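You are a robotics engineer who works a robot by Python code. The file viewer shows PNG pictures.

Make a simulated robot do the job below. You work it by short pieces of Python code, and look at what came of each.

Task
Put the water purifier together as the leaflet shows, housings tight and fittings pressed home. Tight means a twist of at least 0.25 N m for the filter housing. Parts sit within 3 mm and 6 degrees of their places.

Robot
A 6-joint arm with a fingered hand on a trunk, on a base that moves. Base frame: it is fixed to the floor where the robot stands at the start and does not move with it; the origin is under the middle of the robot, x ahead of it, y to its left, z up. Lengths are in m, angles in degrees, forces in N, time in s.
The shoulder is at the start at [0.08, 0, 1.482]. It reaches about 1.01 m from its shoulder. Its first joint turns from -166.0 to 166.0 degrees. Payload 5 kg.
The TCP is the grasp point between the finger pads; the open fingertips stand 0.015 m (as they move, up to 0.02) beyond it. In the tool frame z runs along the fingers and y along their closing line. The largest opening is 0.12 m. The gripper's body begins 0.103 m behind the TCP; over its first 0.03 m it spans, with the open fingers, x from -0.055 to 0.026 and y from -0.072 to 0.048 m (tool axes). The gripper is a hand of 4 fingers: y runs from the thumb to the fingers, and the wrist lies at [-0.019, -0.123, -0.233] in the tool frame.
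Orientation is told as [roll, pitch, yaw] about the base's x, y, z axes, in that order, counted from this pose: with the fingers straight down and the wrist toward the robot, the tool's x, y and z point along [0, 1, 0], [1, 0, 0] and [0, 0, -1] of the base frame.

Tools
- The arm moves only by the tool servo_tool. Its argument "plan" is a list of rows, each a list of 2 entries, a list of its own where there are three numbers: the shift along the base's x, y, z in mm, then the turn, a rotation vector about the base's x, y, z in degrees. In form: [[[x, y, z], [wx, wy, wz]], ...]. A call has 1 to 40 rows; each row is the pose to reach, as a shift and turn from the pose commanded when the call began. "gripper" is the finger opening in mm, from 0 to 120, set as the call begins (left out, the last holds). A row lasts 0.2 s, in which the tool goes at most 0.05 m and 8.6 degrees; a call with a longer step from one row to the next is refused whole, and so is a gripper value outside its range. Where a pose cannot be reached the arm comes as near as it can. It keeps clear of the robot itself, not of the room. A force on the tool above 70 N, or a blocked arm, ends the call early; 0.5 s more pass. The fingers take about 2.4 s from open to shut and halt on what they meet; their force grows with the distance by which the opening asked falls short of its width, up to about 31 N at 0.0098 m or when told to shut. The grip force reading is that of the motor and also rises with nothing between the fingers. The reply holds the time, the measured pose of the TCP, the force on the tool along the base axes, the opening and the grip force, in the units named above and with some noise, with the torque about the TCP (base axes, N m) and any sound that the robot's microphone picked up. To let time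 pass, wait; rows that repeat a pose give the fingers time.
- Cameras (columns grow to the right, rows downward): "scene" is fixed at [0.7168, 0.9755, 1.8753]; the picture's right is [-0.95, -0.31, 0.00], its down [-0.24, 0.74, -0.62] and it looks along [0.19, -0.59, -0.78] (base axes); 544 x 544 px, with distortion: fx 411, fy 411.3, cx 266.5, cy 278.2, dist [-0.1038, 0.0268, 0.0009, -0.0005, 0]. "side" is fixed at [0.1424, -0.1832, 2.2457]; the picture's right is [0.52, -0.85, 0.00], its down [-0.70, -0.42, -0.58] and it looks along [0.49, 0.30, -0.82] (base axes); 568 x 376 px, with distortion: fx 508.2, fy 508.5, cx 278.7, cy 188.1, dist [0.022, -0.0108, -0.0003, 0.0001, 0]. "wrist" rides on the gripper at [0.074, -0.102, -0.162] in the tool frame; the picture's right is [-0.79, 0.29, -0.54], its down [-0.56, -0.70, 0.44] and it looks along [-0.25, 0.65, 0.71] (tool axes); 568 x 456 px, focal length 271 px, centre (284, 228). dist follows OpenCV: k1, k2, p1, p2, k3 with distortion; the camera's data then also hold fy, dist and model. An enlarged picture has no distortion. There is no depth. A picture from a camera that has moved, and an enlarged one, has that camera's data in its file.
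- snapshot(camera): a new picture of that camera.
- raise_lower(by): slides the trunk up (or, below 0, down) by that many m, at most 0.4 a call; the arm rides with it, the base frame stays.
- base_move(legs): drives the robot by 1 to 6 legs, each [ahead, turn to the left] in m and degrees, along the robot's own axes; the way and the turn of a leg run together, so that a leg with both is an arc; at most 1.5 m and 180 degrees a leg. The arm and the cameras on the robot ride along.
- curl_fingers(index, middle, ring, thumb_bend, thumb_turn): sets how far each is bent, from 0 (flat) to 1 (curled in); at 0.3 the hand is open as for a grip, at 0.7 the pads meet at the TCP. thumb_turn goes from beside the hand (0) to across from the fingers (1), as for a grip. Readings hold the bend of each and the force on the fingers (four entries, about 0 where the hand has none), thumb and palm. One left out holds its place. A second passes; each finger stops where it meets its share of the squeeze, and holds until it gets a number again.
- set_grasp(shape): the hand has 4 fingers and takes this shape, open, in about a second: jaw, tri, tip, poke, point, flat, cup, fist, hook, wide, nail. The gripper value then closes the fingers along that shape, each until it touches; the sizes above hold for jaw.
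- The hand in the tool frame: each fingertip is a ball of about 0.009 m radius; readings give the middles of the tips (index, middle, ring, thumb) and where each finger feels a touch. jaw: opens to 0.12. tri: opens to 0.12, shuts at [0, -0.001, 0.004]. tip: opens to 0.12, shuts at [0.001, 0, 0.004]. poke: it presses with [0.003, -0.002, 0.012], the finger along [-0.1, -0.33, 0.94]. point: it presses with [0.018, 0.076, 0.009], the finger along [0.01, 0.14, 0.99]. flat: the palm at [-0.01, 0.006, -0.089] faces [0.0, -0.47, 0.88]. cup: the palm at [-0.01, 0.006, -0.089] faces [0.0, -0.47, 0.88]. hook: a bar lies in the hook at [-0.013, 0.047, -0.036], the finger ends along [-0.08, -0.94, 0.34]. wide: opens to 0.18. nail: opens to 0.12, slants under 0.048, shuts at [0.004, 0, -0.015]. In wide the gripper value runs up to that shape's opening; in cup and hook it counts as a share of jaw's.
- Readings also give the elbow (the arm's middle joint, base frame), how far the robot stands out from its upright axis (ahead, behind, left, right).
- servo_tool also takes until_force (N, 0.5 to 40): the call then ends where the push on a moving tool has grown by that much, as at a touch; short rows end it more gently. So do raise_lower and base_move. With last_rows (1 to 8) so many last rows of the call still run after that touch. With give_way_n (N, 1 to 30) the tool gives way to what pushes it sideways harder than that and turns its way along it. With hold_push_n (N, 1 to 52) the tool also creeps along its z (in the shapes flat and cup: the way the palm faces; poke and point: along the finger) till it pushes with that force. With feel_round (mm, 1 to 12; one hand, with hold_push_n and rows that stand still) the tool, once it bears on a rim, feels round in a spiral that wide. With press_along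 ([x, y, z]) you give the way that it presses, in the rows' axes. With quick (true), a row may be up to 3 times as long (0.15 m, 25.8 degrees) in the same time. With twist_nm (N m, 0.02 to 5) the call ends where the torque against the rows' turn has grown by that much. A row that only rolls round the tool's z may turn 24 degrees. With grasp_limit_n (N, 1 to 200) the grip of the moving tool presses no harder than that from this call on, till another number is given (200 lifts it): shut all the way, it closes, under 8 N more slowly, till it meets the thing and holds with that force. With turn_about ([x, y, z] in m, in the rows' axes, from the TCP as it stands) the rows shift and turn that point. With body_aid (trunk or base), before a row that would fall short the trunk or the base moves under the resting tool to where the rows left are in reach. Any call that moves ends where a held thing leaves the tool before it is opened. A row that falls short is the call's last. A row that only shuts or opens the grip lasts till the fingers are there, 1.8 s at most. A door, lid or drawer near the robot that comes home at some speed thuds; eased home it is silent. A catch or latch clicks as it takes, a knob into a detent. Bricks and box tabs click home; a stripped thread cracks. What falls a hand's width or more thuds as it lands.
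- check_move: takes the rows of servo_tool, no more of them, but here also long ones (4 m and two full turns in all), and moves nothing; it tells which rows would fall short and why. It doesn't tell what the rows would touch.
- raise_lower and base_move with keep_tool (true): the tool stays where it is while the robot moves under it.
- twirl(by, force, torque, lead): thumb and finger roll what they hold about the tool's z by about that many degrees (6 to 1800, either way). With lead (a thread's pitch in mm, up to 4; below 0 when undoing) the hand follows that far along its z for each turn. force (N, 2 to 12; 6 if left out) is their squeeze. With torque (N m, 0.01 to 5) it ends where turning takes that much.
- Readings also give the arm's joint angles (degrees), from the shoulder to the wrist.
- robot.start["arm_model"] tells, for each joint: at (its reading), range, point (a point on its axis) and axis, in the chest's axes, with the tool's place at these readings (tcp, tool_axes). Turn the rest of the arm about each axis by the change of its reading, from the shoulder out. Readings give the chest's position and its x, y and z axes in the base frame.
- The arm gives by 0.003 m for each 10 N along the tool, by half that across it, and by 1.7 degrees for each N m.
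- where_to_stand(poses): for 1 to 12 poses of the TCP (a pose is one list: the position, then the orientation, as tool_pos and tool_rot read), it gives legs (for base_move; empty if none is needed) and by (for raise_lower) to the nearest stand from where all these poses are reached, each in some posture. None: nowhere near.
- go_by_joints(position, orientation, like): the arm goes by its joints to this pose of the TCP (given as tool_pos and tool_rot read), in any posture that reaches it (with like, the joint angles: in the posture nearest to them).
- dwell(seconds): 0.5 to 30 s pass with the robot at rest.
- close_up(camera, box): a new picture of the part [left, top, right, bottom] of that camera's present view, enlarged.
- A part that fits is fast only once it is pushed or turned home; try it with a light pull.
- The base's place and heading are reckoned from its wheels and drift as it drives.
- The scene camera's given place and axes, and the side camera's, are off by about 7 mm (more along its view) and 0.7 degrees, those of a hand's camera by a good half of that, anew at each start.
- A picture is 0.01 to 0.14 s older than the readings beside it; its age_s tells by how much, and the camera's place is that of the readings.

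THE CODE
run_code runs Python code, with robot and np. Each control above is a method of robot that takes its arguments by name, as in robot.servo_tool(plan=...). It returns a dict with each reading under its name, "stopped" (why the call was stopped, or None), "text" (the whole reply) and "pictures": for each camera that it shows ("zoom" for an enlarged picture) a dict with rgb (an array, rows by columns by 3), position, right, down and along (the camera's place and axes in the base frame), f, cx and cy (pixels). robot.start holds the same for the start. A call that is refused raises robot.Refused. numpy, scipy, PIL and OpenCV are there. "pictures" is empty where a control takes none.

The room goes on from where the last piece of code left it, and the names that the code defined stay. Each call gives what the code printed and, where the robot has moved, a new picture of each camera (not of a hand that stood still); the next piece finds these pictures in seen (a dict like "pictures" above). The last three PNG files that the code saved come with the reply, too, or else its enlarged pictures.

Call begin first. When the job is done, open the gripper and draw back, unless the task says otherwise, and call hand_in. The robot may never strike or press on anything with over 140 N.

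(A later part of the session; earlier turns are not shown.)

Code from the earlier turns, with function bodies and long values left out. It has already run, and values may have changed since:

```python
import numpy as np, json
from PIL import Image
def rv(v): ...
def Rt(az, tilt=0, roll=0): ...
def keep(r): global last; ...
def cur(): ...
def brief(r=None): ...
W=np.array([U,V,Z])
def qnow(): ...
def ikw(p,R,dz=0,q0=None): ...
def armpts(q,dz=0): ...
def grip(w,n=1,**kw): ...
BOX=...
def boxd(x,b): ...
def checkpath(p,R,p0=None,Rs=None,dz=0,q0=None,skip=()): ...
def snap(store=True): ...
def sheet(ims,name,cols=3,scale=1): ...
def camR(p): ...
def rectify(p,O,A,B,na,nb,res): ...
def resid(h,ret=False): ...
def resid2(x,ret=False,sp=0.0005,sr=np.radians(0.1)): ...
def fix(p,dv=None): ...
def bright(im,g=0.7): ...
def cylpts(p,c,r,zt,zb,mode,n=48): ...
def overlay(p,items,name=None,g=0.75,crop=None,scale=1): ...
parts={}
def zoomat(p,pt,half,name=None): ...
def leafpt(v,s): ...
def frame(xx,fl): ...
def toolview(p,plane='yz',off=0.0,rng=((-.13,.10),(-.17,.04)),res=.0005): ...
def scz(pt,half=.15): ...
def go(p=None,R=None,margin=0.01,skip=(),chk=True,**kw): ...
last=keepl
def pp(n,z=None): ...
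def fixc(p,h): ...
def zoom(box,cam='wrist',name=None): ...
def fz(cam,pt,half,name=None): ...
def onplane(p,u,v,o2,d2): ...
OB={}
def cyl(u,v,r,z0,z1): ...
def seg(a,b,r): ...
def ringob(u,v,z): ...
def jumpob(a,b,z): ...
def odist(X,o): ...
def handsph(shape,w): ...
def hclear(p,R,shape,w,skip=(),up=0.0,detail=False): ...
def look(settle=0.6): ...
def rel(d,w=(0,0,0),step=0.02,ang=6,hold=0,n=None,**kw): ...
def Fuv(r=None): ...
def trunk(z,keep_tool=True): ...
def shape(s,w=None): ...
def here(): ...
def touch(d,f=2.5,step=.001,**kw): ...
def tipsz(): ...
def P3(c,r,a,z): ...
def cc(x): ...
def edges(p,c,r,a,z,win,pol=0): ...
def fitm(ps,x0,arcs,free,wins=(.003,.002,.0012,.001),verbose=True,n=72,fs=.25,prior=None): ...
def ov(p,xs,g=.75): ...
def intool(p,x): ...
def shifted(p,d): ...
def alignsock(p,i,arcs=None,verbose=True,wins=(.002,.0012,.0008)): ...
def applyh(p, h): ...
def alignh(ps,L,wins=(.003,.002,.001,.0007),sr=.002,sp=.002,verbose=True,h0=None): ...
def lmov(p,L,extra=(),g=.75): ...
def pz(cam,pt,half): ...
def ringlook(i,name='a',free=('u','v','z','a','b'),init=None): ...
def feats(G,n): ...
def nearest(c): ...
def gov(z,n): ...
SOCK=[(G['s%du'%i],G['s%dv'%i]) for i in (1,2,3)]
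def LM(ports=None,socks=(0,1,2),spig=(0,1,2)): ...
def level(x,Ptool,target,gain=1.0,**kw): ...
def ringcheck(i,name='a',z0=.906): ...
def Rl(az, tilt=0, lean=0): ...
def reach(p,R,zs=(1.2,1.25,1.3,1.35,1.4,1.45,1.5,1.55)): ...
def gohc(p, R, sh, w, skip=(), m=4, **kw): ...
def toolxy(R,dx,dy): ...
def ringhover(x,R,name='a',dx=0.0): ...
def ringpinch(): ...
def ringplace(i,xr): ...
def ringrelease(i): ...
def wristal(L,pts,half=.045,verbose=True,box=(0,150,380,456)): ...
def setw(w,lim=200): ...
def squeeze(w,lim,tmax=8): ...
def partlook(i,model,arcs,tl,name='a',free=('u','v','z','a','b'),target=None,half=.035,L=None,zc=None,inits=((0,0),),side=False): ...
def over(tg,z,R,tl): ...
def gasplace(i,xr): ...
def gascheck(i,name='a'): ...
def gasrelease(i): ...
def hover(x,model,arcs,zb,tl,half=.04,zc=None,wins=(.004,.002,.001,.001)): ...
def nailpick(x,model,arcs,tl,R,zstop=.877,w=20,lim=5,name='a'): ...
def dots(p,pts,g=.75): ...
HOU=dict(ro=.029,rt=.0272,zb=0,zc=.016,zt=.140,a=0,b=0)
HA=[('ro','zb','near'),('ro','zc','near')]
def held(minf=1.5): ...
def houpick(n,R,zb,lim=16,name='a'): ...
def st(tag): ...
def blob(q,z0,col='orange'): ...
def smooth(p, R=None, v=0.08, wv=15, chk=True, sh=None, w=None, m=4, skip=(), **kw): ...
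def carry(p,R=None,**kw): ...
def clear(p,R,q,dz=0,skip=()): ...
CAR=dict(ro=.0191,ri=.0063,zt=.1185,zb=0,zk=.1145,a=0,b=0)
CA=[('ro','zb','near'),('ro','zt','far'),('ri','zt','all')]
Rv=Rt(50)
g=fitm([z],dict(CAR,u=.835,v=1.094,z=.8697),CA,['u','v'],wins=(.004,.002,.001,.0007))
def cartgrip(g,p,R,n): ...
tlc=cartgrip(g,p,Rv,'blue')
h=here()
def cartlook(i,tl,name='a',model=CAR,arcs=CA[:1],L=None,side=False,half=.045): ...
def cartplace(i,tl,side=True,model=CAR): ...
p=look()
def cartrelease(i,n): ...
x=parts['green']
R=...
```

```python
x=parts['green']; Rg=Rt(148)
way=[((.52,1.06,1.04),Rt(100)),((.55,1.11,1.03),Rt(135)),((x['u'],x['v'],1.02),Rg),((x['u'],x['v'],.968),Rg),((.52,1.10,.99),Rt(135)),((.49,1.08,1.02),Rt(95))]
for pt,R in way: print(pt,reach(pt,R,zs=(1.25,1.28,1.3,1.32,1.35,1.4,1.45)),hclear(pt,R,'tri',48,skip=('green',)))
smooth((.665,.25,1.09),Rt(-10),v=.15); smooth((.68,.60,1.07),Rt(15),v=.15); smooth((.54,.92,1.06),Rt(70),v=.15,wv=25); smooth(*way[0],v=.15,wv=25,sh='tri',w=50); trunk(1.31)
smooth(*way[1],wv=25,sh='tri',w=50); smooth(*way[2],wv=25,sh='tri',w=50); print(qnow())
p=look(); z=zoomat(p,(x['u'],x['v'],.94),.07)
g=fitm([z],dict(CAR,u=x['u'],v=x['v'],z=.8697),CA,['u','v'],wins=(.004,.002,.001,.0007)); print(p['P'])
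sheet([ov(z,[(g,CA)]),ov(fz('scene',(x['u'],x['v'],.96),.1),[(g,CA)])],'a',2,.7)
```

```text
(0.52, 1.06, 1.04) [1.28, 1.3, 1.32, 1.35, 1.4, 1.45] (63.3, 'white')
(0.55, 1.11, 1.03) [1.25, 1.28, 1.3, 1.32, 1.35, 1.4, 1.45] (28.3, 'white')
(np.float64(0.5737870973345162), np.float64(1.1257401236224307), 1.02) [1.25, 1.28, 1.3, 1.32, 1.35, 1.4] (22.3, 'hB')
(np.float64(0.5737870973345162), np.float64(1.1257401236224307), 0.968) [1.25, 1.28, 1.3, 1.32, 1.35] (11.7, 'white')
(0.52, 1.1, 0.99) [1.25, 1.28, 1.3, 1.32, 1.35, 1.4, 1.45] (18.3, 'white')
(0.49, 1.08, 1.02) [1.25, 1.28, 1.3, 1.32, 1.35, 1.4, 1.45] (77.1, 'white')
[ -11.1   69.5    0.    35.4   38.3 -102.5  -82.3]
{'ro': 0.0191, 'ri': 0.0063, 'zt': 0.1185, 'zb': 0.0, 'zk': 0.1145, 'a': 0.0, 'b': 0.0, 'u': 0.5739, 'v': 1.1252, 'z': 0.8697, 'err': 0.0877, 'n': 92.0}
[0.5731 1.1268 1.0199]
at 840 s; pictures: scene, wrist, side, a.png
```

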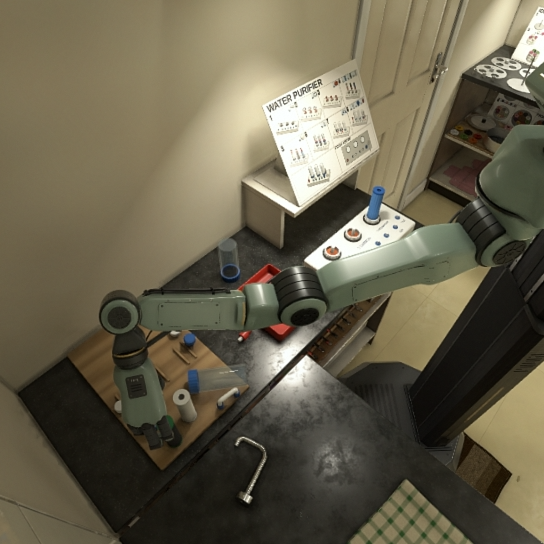

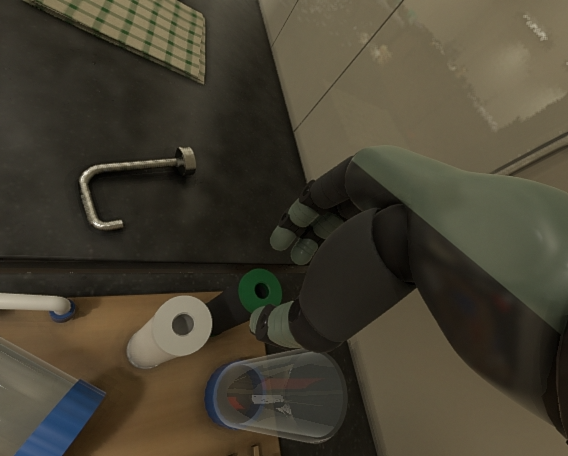

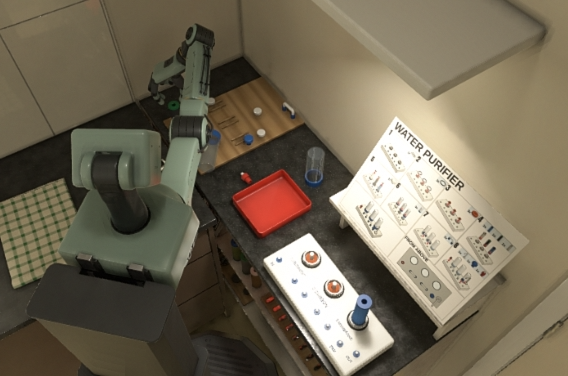

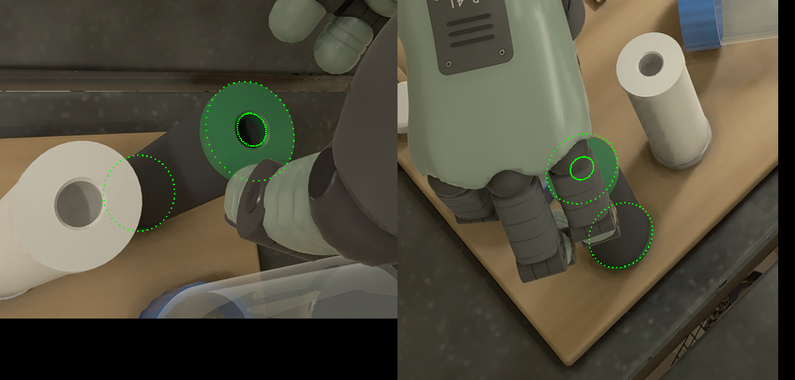

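```python
_=cartgrip(g,p,Rg,'green'); tlg=np.array([.001,.0005,.0975])
h=here(); carry((h[0],h[1],1.03),sh='tri',w=33); carry((.50,1.10,1.03),Rt(125),sh='tri',w=33); trunk(1.44); held()
carry((.49,.88,1.03),Rt(80)); trunk(1.54); held(); carry((.65,.72,1.03),Rt(25)); R=Rt(-10); carry((.665,.54,1.062),R); carry(over(SOCK[1],.96,R,tlg),R); carry(over(SOCK[1],.946,R,tlg),R); brief()
xs,xj=cartlook(1,tlg,L=LM(socks=[0],spig=[0]),side=True)
```

```text
[ -0.0589  -1.0347 -51.9119]
t 845.1 uvz [0.5731 1.1241 0.9676] rot [-0.4, -0.2, 122.0] F [-0.2, -0.6, -0.9] T [0.01, 0.01, -0.05] w 0.0314 g 3.2 ff [1.3, 2.2, 0.0, 0.0, 3.4, 0.0] stop None
[[11.3, 23.3, 4.8], [-0.3, -25.8, 2.6]]
t 846.8 uvz [0.5731 1.1241 0.9676] rot [-0.4, -0.2, 122.0] F [1.1, 0.1, 0.1] T [0.0, 0.03, 0.02] w 0.0297 g 7.8 ff [3.1, 4.1, 0.0, 0.1, 7.8, 0.0] stop None
[[11.9, 24.2, 5.3], [0.1, -24.9, 4.3]]
bottom in tool [ 3.1232  2.8455 99.3601]
t 849.9 uvz [0.5733 1.1263 0.9748] rot [-0.4, -0.2, 122.0] F [-0.2, -1.3, -1.4] T [0.02, -0.01, -0.01] w 0.0301 g 12.5 ff [5.1, 5.9, 0.0, 0.1, 10.8, 0.1] stop None
t 874.2 uvz [0.6617 0.3108 1.0432] rot [-0.2, 0.1, -35.9] F [-0.2, 0.5, -1.5] T [-0.01, 0.0, 0.0] w 0.0278 g 12.1 ff [5.2, 5.8, 0.0, 0.0, 10.5, 0.0] stop None
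align mm [-1.23 -1.49 -0.7 ] deg [-0.   -0.02  0.05] err 0.15 267
  view off [ 0.6  -3.39] 0.11 30
  view off [ 1.29 -4.75] 0.11 35
  view off [0.64 0.29] 0.04 33
  joint [ 0.04 -2.5   2.51] 0.15 z 0.9457 pred [-0.1 -1. ] tool [0.661  0.3099 1.0432]
at 875 s; pictures: scene, wrist, side, a.png
```

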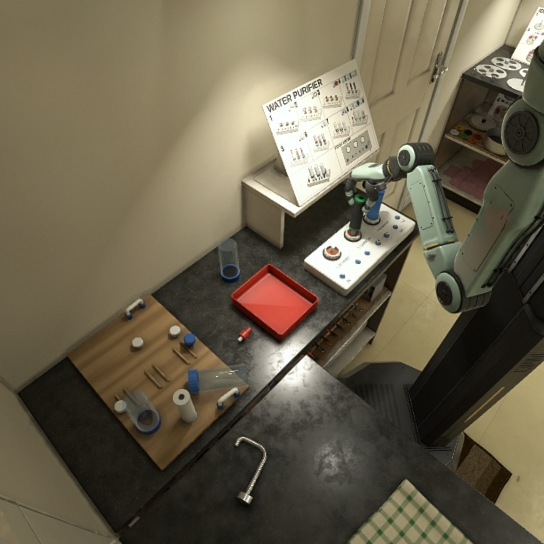

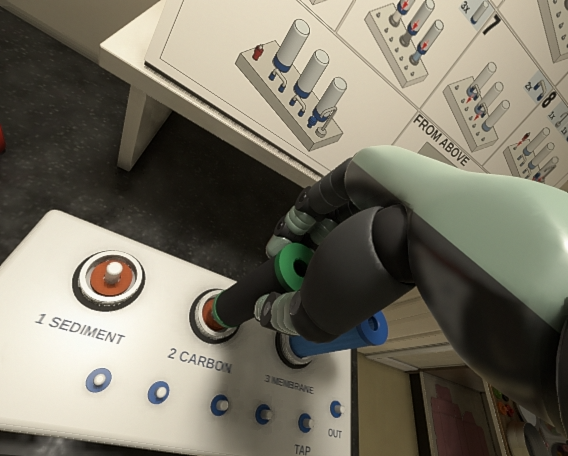

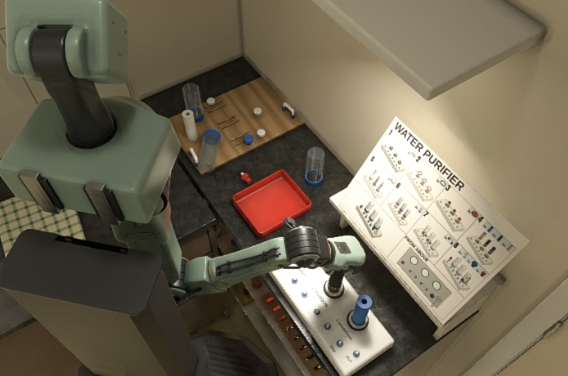

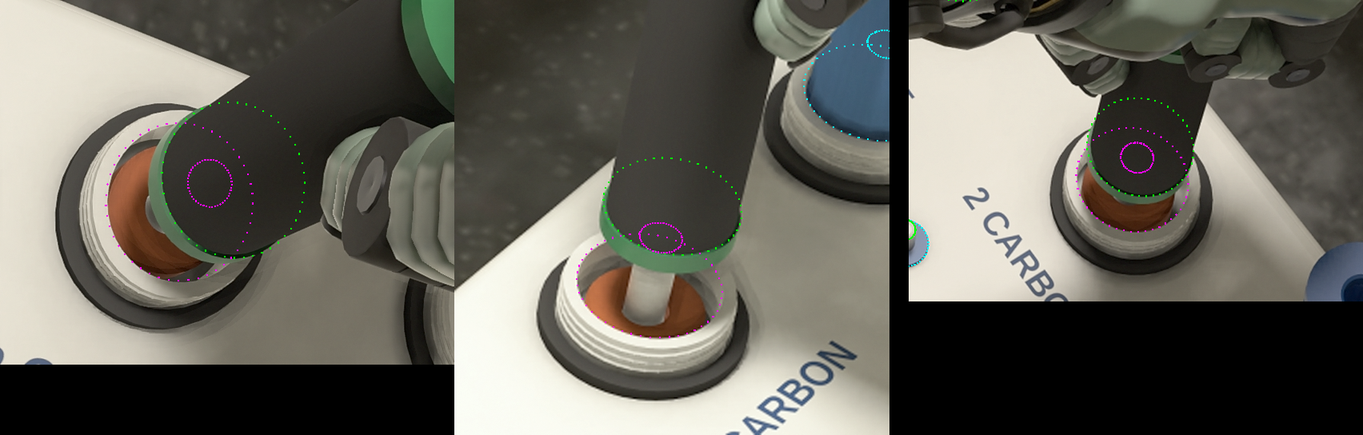

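```python
print(CAR,CA,HOU,HA)
brief()
```

```text
{'ro': 0.0191, 'ri': 0.0063, 'zt': 0.1185, 'zb': 0, 'zk': 0.1145, 'a': 0, 'b': 0} [('ro', 'zb', 'near'), ('ro', 'zt', 'far'), ('ri', 'zt', 'all')] {'ro': 0.0293, 'rt': 0.0278, 'zb': 0, 'zc': 0.019, 'zt': 0.14, 'a': 0, 'b': 0} [('ro', 'zb', 'near'), ('ro', 'zc', 'near')]
t 874.8 uvz [0.6618 0.3108 1.0434] rot [-0.2, 0.1, -35.9] F [0.3, -0.1, -1.0] T [0.03, 0.01, 0.03] w 0.0278 g 11.5 ff [5.5, 5.8, 0.0, 0.0, 10.7, 0.1] stop None
at 875 s; pictures: none, as the robot has not moved
```

```python
xs,xj=cartlook(1,tlg,L=LM(socks=[0],spig=[0]),side=True,model=dict(CAR,zb=.004),half=.035)
```

```text
align mm [-1.28 -1.39 -0.69] deg [-0.01 -0.03  0.05] err 0.15 264
  view off [-0.57 -2.17] 0.15 33
  view off [-0.64 -1.06] 0.11 35
  view off [-0.77 -1.18] 0.05 34
  joint [-0.79 -1.18 -0.04] 0.1 z 0.9457 pred [-0.1 -0.9] tool [0.6609 0.3099 1.0432]
at 875 s; pictures: scene, wrist, side, a.png
```

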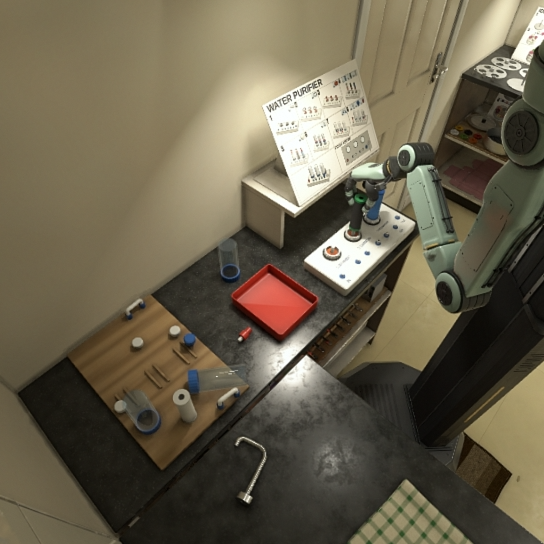

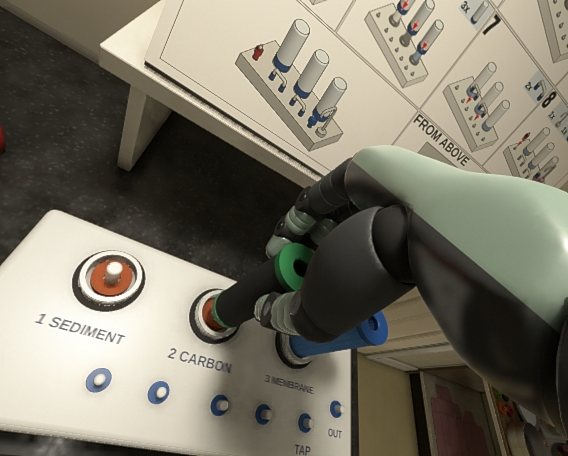

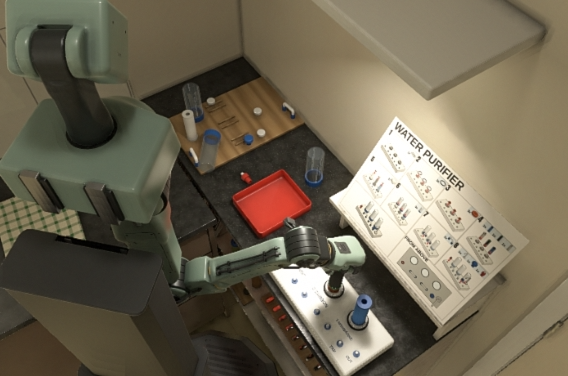

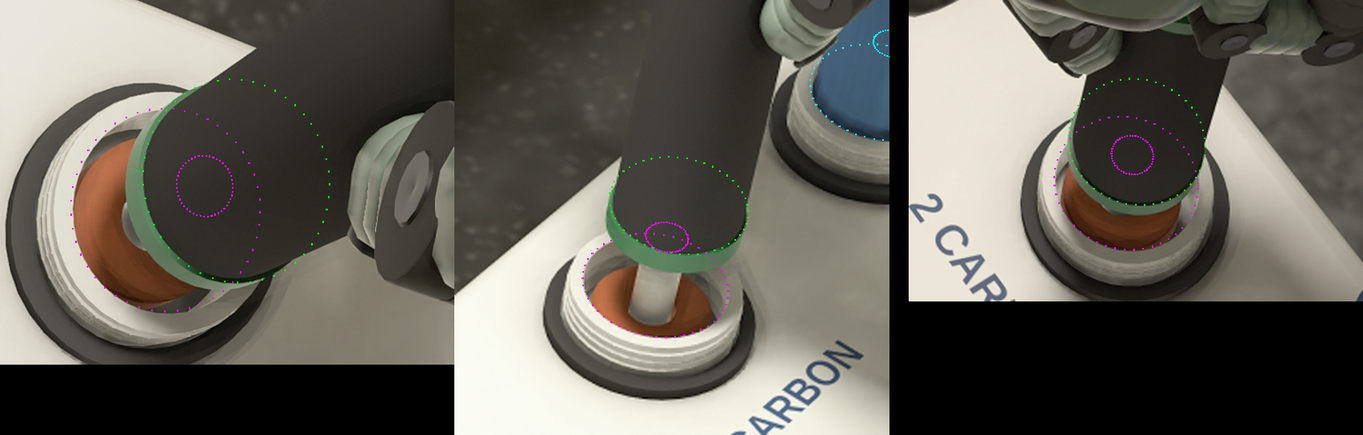

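```python
rel([.0005,.0010,-.003],n=2)
xs,xj=cartlook(1,tlg,L=LM(socks=[0],spig=[0]),side=True,model=dict(CAR,zb=.004),half=.035)
off=np.array([xj['u'],xj['v']])-SOCK[1]; print(off)
assert np.linalg.norm(off)<.0015
z0=here()[2]
touch([0,0,-.036],f=3); brief(); print('went down',z0-here()[2],'foot z',xj['z']-(z0-here()[2]))
```

```text
align mm [-0.82 -0.18 -0.79] deg [ 0.08 -0.07  0.18] err 0.14 270
  view off [-0.14 -0.78] 0.15 32
  view off [-0.3   0.16] 0.12 35
  view off [-0.45  0.23] 0.06 35
  joint [-0.53  0.19  0.1 ] 0.11 z 0.9428 pred [0.2 0.3] tool [0.6614 0.3113 1.0403]
[-0.0005  0.0002]
t 883.5 uvz [0.6625 0.3114 1.0108] rot [-0.1, 0.1, -35.8] F [0.5, -0.4, -0.2] T [-0.02, 0.0, 0.02] w 0.0279 g 12.2 ff [5.7, 5.9, 0.1, 0.0, 11.2, 0.0] stop stopped in row 31: the force on the tool changed by as much as was asked; the commanded pose now lies on the row's line, as far along as the tool got
went down 0.02839999999999998 foot z 0.9145198330566304
at 884 s; pictures: scene, wrist, side, a.png
```

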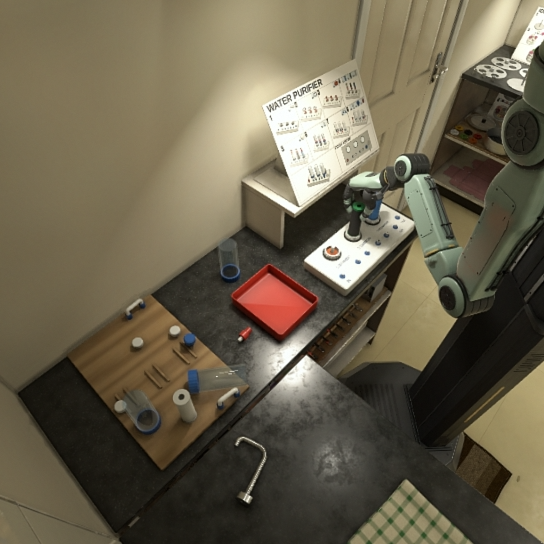

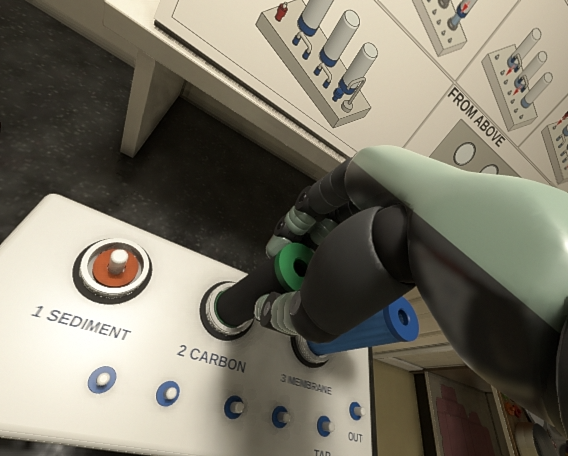

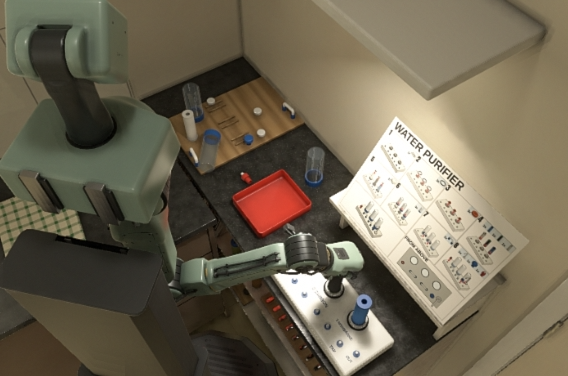

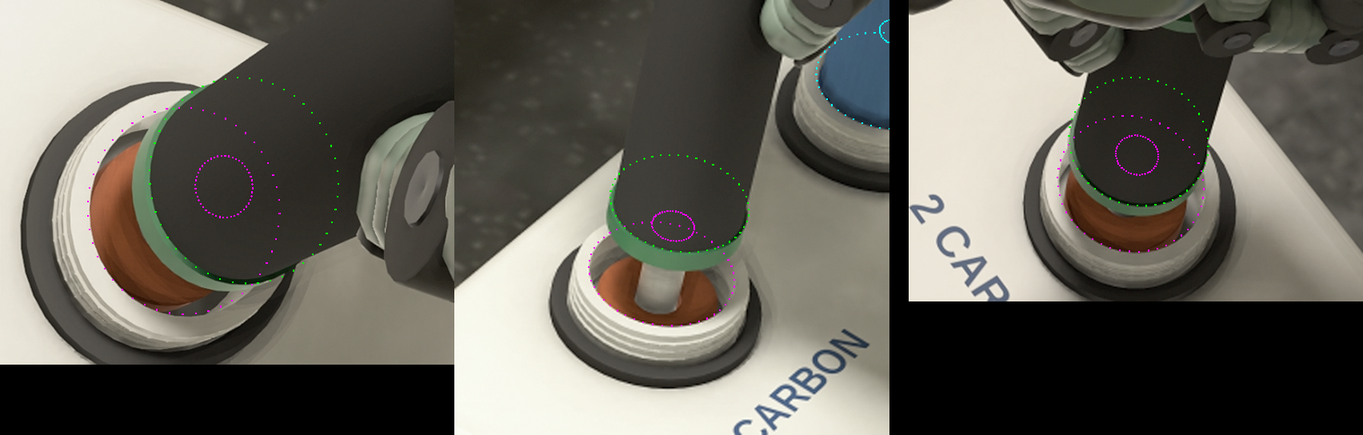

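```python
g=cartrelease(1,'green'); print(OB.keys()); print(parts)
```

```text
t 885.7 uvz [0.6622 0.3115 1.0105] rot [-0.2, -0.1, -35.9] F [0.6, 0.4, 0.0] T [-0.02, -0.03, 0.0] w 0.0293 g 12.1 ff [5.2, 6.1, 0.0, 0.0, 11.1, 0.1] stop stopped in row 9: the force on the tool changed by as much as was asked; the commanded pose now lies on the row's line, as far along as the tool got
[] ['chest axes: [[0.9433, 0.332, 0.0], [-0.332, 0.9433, 0.0001], [0.0, -0.0001, 1.0]]', "stopped in row 9: the force on the tool changed by as much as was asked; the commanded pose now lies on the row's line, as far along as the tool got"]
top tilt [-0.3  0.8] foot z 0.9132 0.2859736131113339
dict_keys(['capA', 'capB', 'capC', 'white', 'hB', 'tap', 'inl', 'jA', 'jB', 'rails', 's1', 's2', 's3', 'pin', 'j1', 'j2', 'j3', 'j4', 'ptap', 'pout', 'r3', 'r2', 'r1', 'fau', 'hC', 'hA', 'blue', 'green'])
{'ringA': {'u': np.float64(0.6184933473083853), 'v': np.float64(0.9898275861901785), 'ro': np.float64(0.02960812891684102), 'ri': np.float64(0.025135631414410158), 'zt': np.float64(0.8731169882976935), 'zb': np.float64(0.8698310454146607), 'err': 0.14889825893552006, 'n': 445}, 'ringB': {'u': np.float64(0.878886188138911), 'v': np.float64(0.9623208990893858), 'ro': np.float64(0.02976404325058416), 'ri': np.float64(0.025144192118040986), 'zt': np.float64(0.8714266271465798), 'zb': np.float64(0.8688911236395609), 'err': 0.14959168968393227, 'n': 511}, 'ringC': {'u': np.float64(0.9062490925087355), 'v': np.float64(1.0476754634043381), 'ro': np.float64(0.02968221767253492), 'ri': np.float64(0.02525915221151459), 'zt': np.float64(0.8716548149993484), 'zb': np.float64(0.8687616043135098), 'err': 0.19424875834894506, 'n': 511}, 'gasA': {'u': np.float64(0.6033527951709645), 'v': np.float64(0.9227408663506583), 'ro':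 np.float64(0.016951487887563007), 'ri': np.float64(0.006513136866322184), 'zt': np.float64(0.8777250315309683), 'zb': np.float64(0.8698293115892755), 'err': 0.14774639489849928, 'n': 338}, 'gasB': {'u': np.float64(0.6871642517000593), 'v': np.float64(0.9869092143859223), 'ro': np.float64(0.016802900852033304), 'ri': np.float64(0.0064241242056311074), 'zt': np.float64(0.8775928883700574), 'zb': np.float64(0.8696947607693651), 'err': 0.20473629768060717, 'n': 395}, 'gasC': {'ro': 0.0169, 'ri': 0.0065, 'zt': 0.008, 'zb': 0, 'a': 0, 'b': 0, 'u': np.float64(0.775560432258809), 'v': np.float64(1.0269735892923695), 'z': 0.8697, 'err': 0.28520602337791234, 'n': 122}, 'capA': {'u': np.float64(0.8045939063981926), 'v': np.float64(0.9377294225918628), 'ro': np.float64(0.014874197458791077), 'zt': np.float64(0.8864701514200715), 'zb': np.float64(0.8859308107933538), 'err': 0.1888591394681509, 'n': 284}, 'capB': {'u': np.float64(0.8485328224419708), 'v': np.float64(1.0344291058468447), 'ro': np.float64(0.014716469697761508), 'zt': np.float64(0.8871608147648231), 'zb': np.float64(0.8772577452194421), 'err': 0.19944062936842782, 'n': 281}, 'capC': {'u': np.float64(0.7290310358205342), 'v': np.float64(1.1708277591830263), 'ro': np.float64(0.014844787250985498), 'zt': np.float64(0.8874483188038581), 'zb': np.float64(0.8778565803483475), 'err': 0.5038406168231286, 'n': 269}, 's1': {'u': np.float64(0.6595807878659607), 'v': np.float64(0.4223876430777113), 'ro': 0.0255, 'ri': np.float64(0.022226552451304723), 'zt': np.float64(0.9196138008750087), 'err': 0.413493513784012, 'n': 210}, 's2': {'u': np.float64(0.6600192888794564), 'v': np.float64(0.31237390504353607), 'ro': 0.0255, 'ri': np.float64(0.02229734502731819), 'zt': np.float64(0.9196121010910792), 'err': 0.30313040614242837, 'n': 188},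 's3': {'u': np.float64(0.6604802928582488), 'v': np.float64(0.20207598850389297), 'ro': 0.0255, 'ri': np.float64(0.022216840854755497), 'zt': np.float64(0.9189826452928268), 'err': 0.4348648580813493, 'n': 167}, 'pin': {'u': np.float64(0.5819642977649294), 'v': np.float64(0.4720425968379143), 'ro': np.float64(0.008989601874625833), 'zt': np.float64(0.9046032408509559), 'err': 0.16301281038286536, 'n': 142}, 'j1': {'u': np.float64(0.5822546488793031), 'v': np.float64(0.3922297137926389), 'ro': np.float64(0.009013560892942986), 'zt': np.float64(0.9048834877262197), 'err': 0.22846915415514757, 'n': 159}, 'j2': {'u': np.float64(0.5823322675249393), 'v': np.float64(0.3424229176730525), 'ro': np.float64(0.008951033359111654), 'zt': np.float64(0.9046586555567137), 'err': 0.15476163006600746, 'n': 188}, 'j3': {'u': np.float64(0.5825717540234074), 'v': np.float64(0.2823977345682867), 'ro': np.float64(0.008921371067700362), 'zt': np.float64(0.9041190991415052), 'err': 0.14665985483771665, 'n': 224}, 'j4': {'u': np.float64(0.5827424846134921), 'v': np.float64(0.23252068245142413), 'ro': np.float64(0.008916134054988648), 'zt': np.float64(0.9043487101191416), 'err': 0.18955059381685066, 'n': 234}, 'ptap': {'u': np.float64(0.5829891076436592), 'v': np.float64(0.1776303884862903), 'ro': np.float64(0.008905621606744733), 'zt': np.float64(0.904167341024955), 'err': 0.16607478041743165, 'n': 191}, 'pout': {'u': np.float64(0.6031364807761366), 'v': np.float64(0.1327703308215856), 'ro': np.float64(0.00890288895057001), 'zt': np.float64(0.9040562016525564), 'err': 0.2204321703530609, 'n': 187}, 'white': {'u': np.float64(0.5945238415090545), 'v': np.float64(1.06282485026374), 'ro': np.float64(0.019686448661044683), 'zb': 0.869, 'err': 0.4548125817176178, 'n': 327, 'ri': np.float64(0.006530867400483992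), 'zt': np.float64(0.9874865561659553)}, 'green': {'u': np.float64(0.5737870973345162), 'v': np.float64(1.1257401236224307), 'ro': np.float64(0.019109960519680214), 'zb': 0.869, 'err': 0.3306313876514316, 'n': 169, 'ri': np.float64(0.006283100536776283), 'zt': np.float64(0.9880285926107322)}, 'blue': {'u': np.float64(0.933980484612285), 'v': np.float64(1.1441475814497433), 'ro': np.float64(0.0190160477331159), 'zb': 0.869, 'err': 0.413086360497229, 'n': 586, 'ri': np.float64(0.006056376914188915), 'zt': np.float64(0.9879897133732733)}, 'hA': {'u': np.float64(0.6724838819755404), 'v': np.float64(1.0599223585916602), 'ro': np.float64(0.029117187162526433), 'zb': 0.869, 'zc': 0.885, 'err': 0.3076367803509461, 'n': 121}, 'hB': {'u': np.float64(0.6517503065053465), 'v': np.float64(1.1446738409601298), 'ro': np.float64(0.030706753477771062), 'zb': 0.869, 'zc': 0.885, 'err': 0.287605198303151, 'n': 66}, 'hC': {'ro': 0.0293, 'rt': 0.0272, 'zb': 0, 'zc': 0.019, 'zt': 0.14, 'a': 0, 'b': 0, 'u': np.float64(0.8556869213864684), 'v': np.float64(0.6830344692842917), 'z': 0.8577, 'err': 0.22643451619056026, 'n': 58}, 'tap': {'u': np.float64(0.7484042875591359), 'v': np.float64(0.9288144184105647), 'ro': np.float64(0.016082641162315017), 'zt': np.float64(0.8983629797950577), 'err': 0.22423231450450604, 'n': 166}, 'fau': {'u': np.float64(0.761915625340602), 'v': np.float64(0.9960595318065165), 'ro': np.float64(0.019125393197891073), 'zt': np.float64(0.882742954114203), 'zb': 0.869, 'err': 0.3270739005390568, 'n': 272}, 'inl': {'u': np.float64(0.6501495649222224), 'v': np.float64(0.9310168785312314), 'ro': np.float64(0.011750034990450697), 'zt': np.float64(0.902240748164723), 'zb': 0.869, 'rb': np.float64(0.008072213899850607), 'err': 0.1703213354437843, 'n': 194}, 'jB1': {'u': np.float64(0.9486309670668829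), 'v': np.float64(0.9505478104004169), 'ro': np.float64(0.008212879706060263), 'zb': 0.869, 'zt': np.float64(0.8800572523093616), 'err': 0.330717679292718, 'n': 164}, 'jB2': {'u': np.float64(0.9436179068834004), 'v': np.float64(1.0000002243105615), 'ro': np.float64(0.007919047043888643), 'zb': 0.869, 'zt': np.float64(0.8857058950639695), 'err': 0.19481806674089086, 'n': 140}, 'jA1': {'u': np.float64(0.5647842440918837), 'v': np.float64(0.937306692392732), 'ro': np.float64(0.008456266342223708), 'zb': 0.869, 'zt': np.float64(0.8862377943464278), 'err': 0.25047974307132886, 'n': 206}, 'jA2': {'u': np.float64(0.5571499184417563), 'v': np.float64(0.9871294219746181), 'ro': np.float64(0.008253392005661652), 'zb': 0.869, 'zt': np.float64(0.8860923941379387), 'err': 0.35515878566360326, 'n': 152}}
at 891 s; pictures: scene, wrist, side, a.png
```

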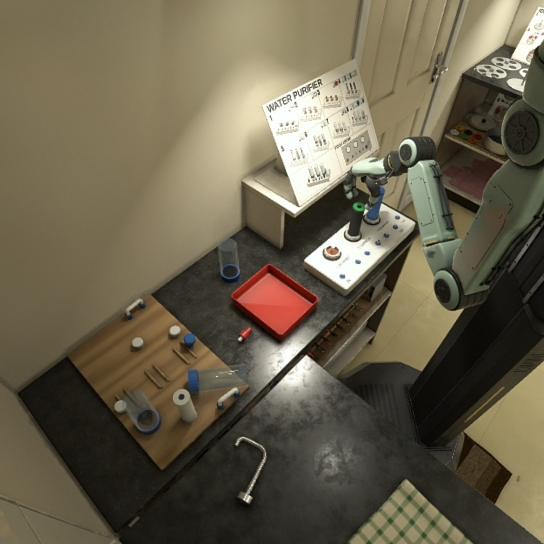

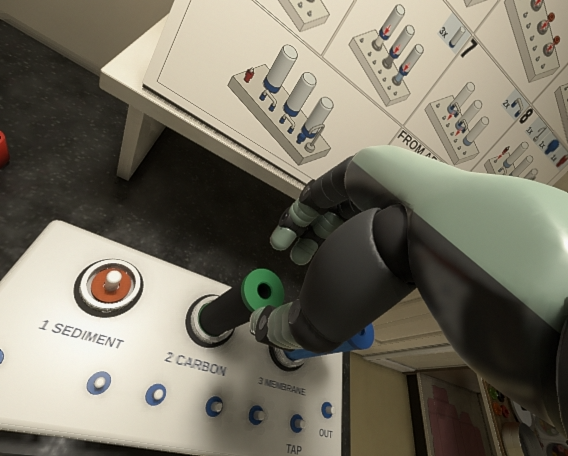

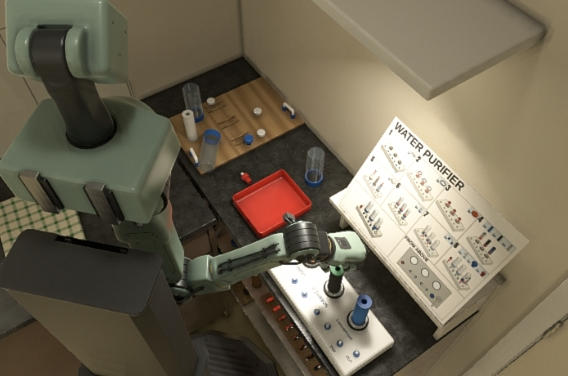

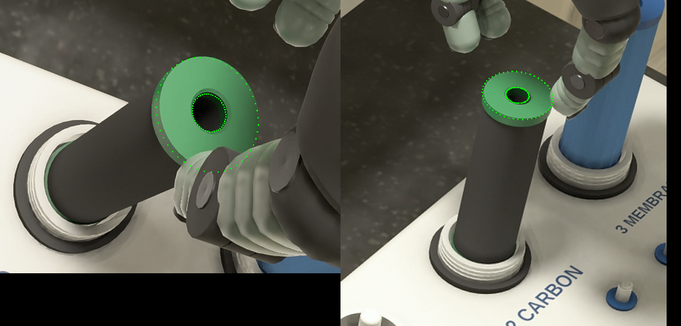

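```python
smooth((.66,.50,1.10),Rt(0),sh='tri',w=50)
for i in (1,2):
    ps=[pz('scene',(*SOCK[i],1.03),.04),pz('side',(*SOCK[i],1.03),.04)]
    g=fitm(ps,dict(CAR,u=SOCK[i][0],v=SOCK[i][1],z=.9112),CA[1:],['u','v','z'],verbose=False); print(i,np.round([(g['u']-SOCK[i][0])*1000,(g['v']-SOCK[i][1])*1000],1),round(g['z'],4),g['err'])
    sheet([ov(q,[(g,CA[1:])]) for q in ps],'ab'[i-1],2,.6)
```

```text
1 [-0.7  0.5] 0.9121 0.26860847596088927
2 [0.9 1. ] 0.9116 0.2547099096720834
at 894 s; pictures: scene, wrist, side, a.png, b.png
```

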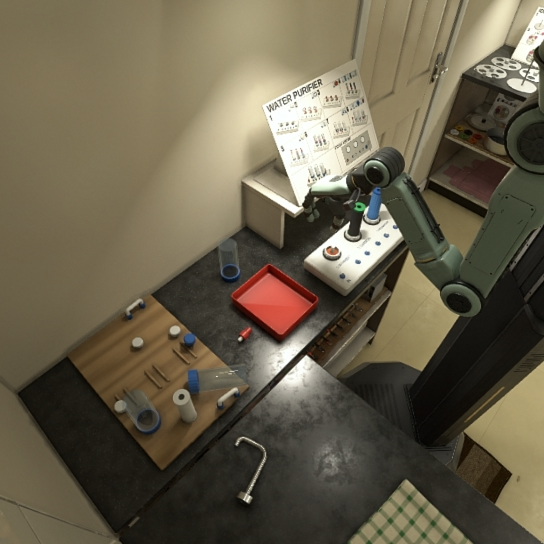

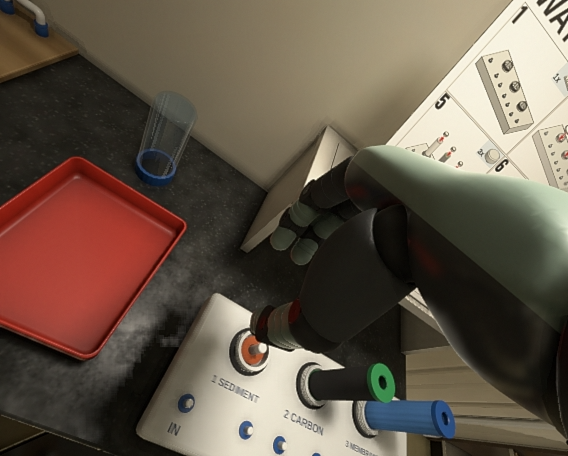

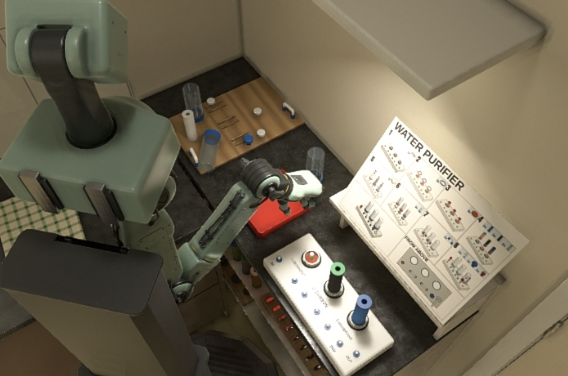

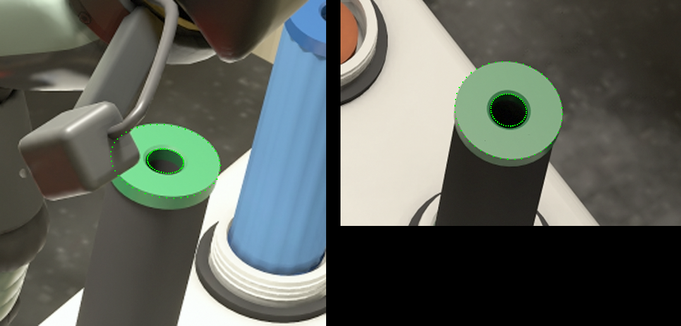

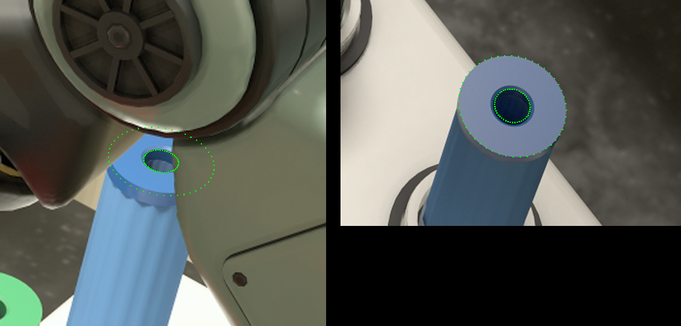

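```python
x=parts['white']
for az in (0,10,20,30,45):
    R=Rt(az); print(az,reach((x['u'],x['v'],.968),R),reach((x['u'],x['v'],1.10),R),hclear((x['u'],x['v'],.968),R,'tri',55,skip=('white',),up=.1,detail=True))
print(last['chest position'],qnow())
print(OB['hA'],OB['hB'],OB['hC'],BOX)
```

```text
0 [1.3, 1.35, 1.4, 1.45, 1.5, 1.55] [1.4, 1.45, 1.5, 1.55] [('hB', 32.4), ('hA', 43.6), ('jA', 80.8)]
10 [1.25, 1.3, 1.35, 1.4, 1.45, 1.5, 1.55] [1.4, 1.45, 1.5, 1.55] [('hB', 24.4), ('hA', 47.7), ('jA', 75.8)]
20 [1.2, 1.25, 1.3, 1.35, 1.4, 1.45, 1.5, 1.55] [1.35, 1.4, 1.45, 1.5, 1.55] [('hB', 17.4), ('hA', 52.3), ('jA', 71.2)]
30 [1.2, 1.25, 1.3, 1.35, 1.4, 1.45, 1.5, 1.55] [1.35, 1.4, 1.45, 1.5, 1.55] [('hB', 12.3), ('hA', 57.3), ('jA', 67.1)]
45 [1.2, 1.25, 1.3, 1.35, 1.4, 1.45, 1.5, 1.55] [1.3, 1.35, 1.4, 1.45, 1.5, 1.55] [('hB', 7.5), ('jA', 62.6), ('hA', 65.2)]
[0.3784, 0.272, 1.5386] [ 41.8  -8.    0.  140.8  -2.2 -95.9   2.3]
[('s', array([0.648, 0.995, 0.899]), array([0.58 , 0.912, 0.898]), 0.034)] [('c', np.float64(0.6517503065053465), np.float64(1.1446738409601298), 0.029, 0.869, 1.013)] [('c', np.float64(0.8556869213864684), np.float64(0.6830344692842917), 0.0295, 0.857, 1.002)] {'wall': ([0.97, -1, 0], [2, 2, 3]), 'lshelf': ([0.765, 0.02, 1.03], [1, 0.5, 1.085]), 'leaf': ([0.8, 0.03, 1.08], [1, 0.48, 1.2]), 'leaf2': ([0.84, 0.03, 1.2], [1, 0.48, 1.38]), 'lside': ([0.8, 0.44, 0.8], [1, 0.5, 1.05]), 'wshelf': ([0.69, 0.2, 1.64], [1, 1, 1.75]), 'top': ([0.51, 0, 0], [1, 1.4, 0.857]), 'top2': ([-1, 0.72, 0], [0.52, 1.4, 0.86]), 'back': ([-1, 1.33, 0], [2, 2, 3]), 'board': ([0.54, 0.895, 0], [0.97, 1.195, 0.869]), 'pur': ([0.54, 0.105, 0], [0.712, 0.502, 0.903]), 'tray': ([0.57, 0.58, 0], [0.79, 0.755, 0.89])}
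at 894 s; pictures: none, as the robot has not moved
```

```python
R=Rt(8); x=parts['white']
smooth((.62,.80,1.10),R,v=.15,sh='tri',w=50)
trunk(1.45); setw(58)
smooth((x['u'],x['v'],1.06),R,v=.15,sh='tri',w=58)
smooth((x['u'],x['v'],1.02),R,sh='tri',w=58)
p=look(); z=zoomat(p,(x['u'],x['v'],.94),.075)
g=fitm([z],dict(CAR,u=x['u'],v=x['v'],z=.8697),CA,['u','v'])
Image.fromarray(ov(z,[(g,CA)])).save('a.png'); brief()
```

```text
{'ro': 0.0191, 'ri': 0.0063, 'zt': 0.1185, 'zb': 0.0, 'zk': 0.1145, 'a': 0.0, 'b': 0.0, 'u': 0.5968, 'v': 1.0613, 'z': 0.8697, 'err': 0.2433, 'n': 139.0}
t 907.2 uvz [0.594  1.0622 1.0209] rot [0.2, 0.0, -17.7] F [0.3, 0.2, 0.9] T [0.0, 0.04, -0.04] w 0.056 g 0.0 ff [0.0, 0.0, 0.1, 0.1, 0.1, 0.0] stop None
at 907 s; pictures: scene, wrist, side, a.png
```

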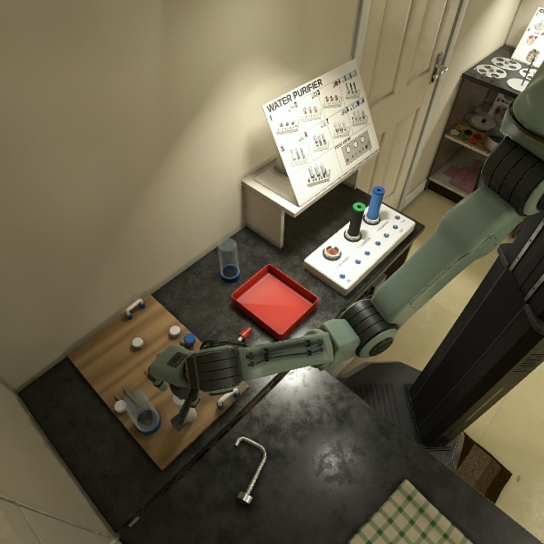

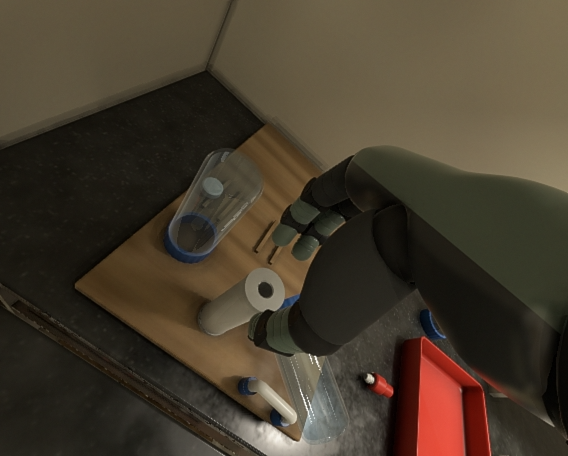

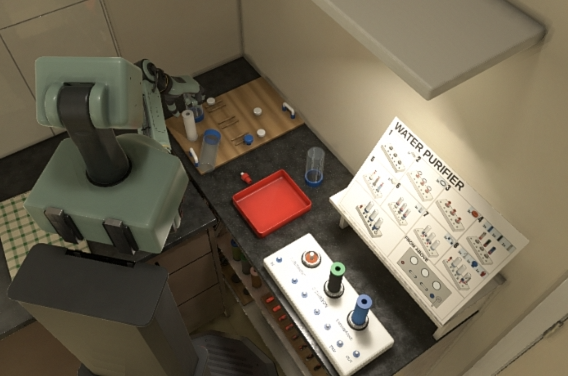

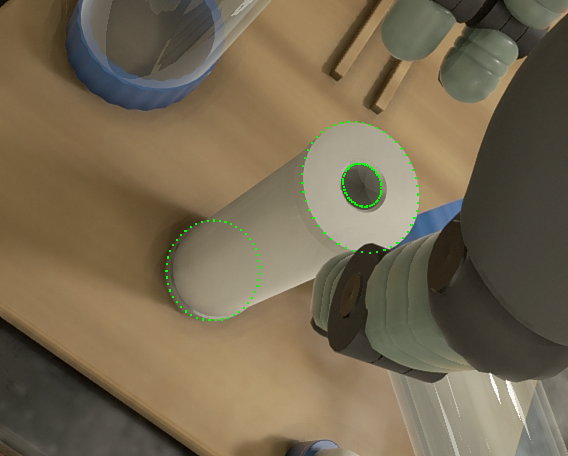

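```python
tlw=cartgrip(g,p,R,'white')
carry((here()[0],here()[1],1.03),v=.04); brief()
p=look(); c=p['P']+(W@p['R'])@tlw; z=zoomat(p,c+[0,0,.06],.075)
g2=fitm([z],dict(CAR,u=c[0],v=c[1],z=c[2]),CA[:1],['u','v']); print(intool(p,g2)*1000)
Image.fromarray(ov(z,[(g2,CA)])).save('a.png')
```

```text
[  2.6602  -1.1026 -52.9217]
t 912.5 uvz [0.5982 1.0622 0.9668] rot [0.1, 0.0, -17.6] F [-0.2, -0.7, 1.2] T [-0.04, -0.02, 0.02] w 0.0297 g 3.1 ff [1.0, 2.6, 0.1, 0.0, 3.6, 0.1] stop None
[[11.5, 22.6, 5.4], [-0.6, -27.3, 3.7]]
t 913.7 uvz [0.5982 1.0623 0.9668] rot [0.2, 0.0, -17.6] F [0.0, 0.2, 0.4] T [0.0, -0.03, -0.01] w 0.0281 g 11.7 ff [4.4, 6.1, 0.0, 0.0, 11.0, 0.0] stop None
[[11.5, 22.6, 5.4], [0.1, -25.2, 3.1]]
bottom in tool [ 0.1194 -1.9295 97.1442]
t 916.8 uvz [0.5981 1.0623 0.9727] rot [0.1, 0.0, -17.6] F [-0.1, 0.2, -0.4] T [-0.02, 0.0, -0.02] w 0.0274 g 12.1 ff [4.6, 6.3, 0.1, 0.0, 11.0, 0.0] stop None
t 919.1 uvz [0.5974 1.0607 1.0299] rot [0.2, 0.0, -17.6] F [0.0, 0.5, -1.0] T [-0.01, 0.02, 0.02] w 0.0278 g 11.5 ff [3.7, 7.3, 0.1, 0.0, 11.5, 0.1] stop None
{'ro': 0.0191, 'ri': 0.0063, 'zt': 0.1185, 'zb': 0.0, 'zk': 0.1145, 'a': 0.0, 'b': 0.0, 'u': 0.5967, 'v': 1.0607, 'z': 0.9324, 'err': 0.0323, 'n': 30.0}
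[-1.4486 -0.6098 97.1513]
at 920 s; pictures: scene, wrist, side, a.png
```

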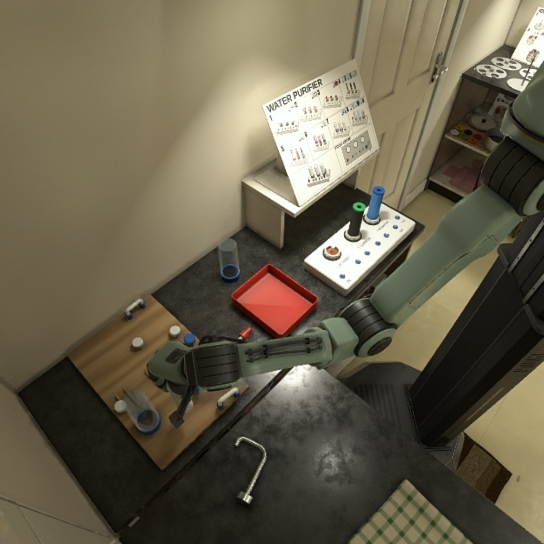

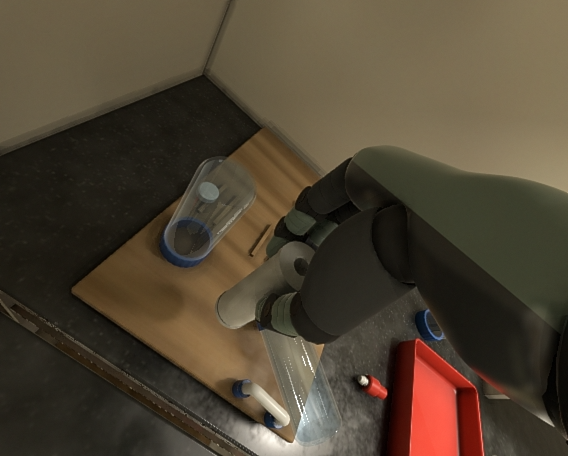

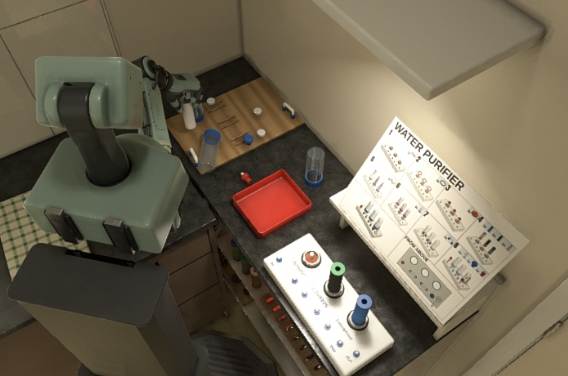

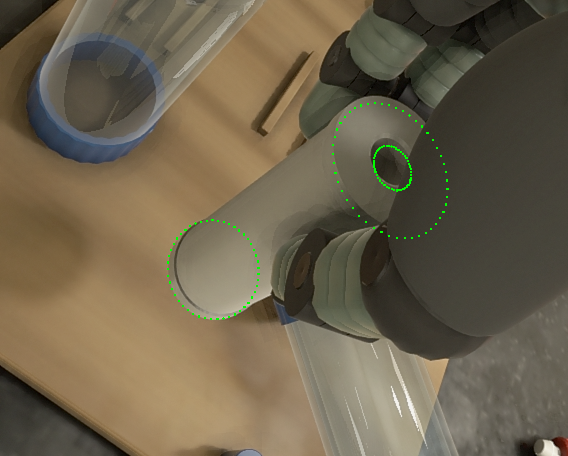

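```python
tlw=intool(p,g2)
carry((here()[0],here()[1],1.06),v=.04)
carry((.65,.78,1.06),Rt(5),v=.08)
trunk(1.54); held()
R=Rt(-5); t=over(SOCK[0],.955,R,tlw)
carry((t[0],t[1],1.06),R,v=.08,sh='tri',w=30)
carry(over(SOCK[0],.946,R,tlw),R,v=.04,sh='tri',w=30)
xs,xj=cartlook(0,tlw,L=LM(socks=[],spig=[]),side=True,half=.035); brief()
```

```text
align mm [-1.37  0.01  0.81] deg [0.15 0.06 0.03] err 0.19 179
  view off [-1.21 -0.97] 0.04 31
  view off [-1.46 -0.01] 0.05 33
  view off [0.94 2.04] 0.03 34
  joint [-1.06 -0.49 -0.5 ] 0.11 z 0.9467 pred [-1.9 -0.8] tool [0.6603 0.4221 1.0438]
t 935.0 uvz [0.6604 0.4236 1.0432] rot [0.0, 0.0, -31.1] F [-0.3, -1.2, -1.2] T [0.0, -0.01, 0.0] w 0.0281 g 12.1 ff [4.6, 7.5, 0.0, 0.0, 10.9, 0.1] stop None
at 935 s; pictures: scene, wrist, side, a.png
```

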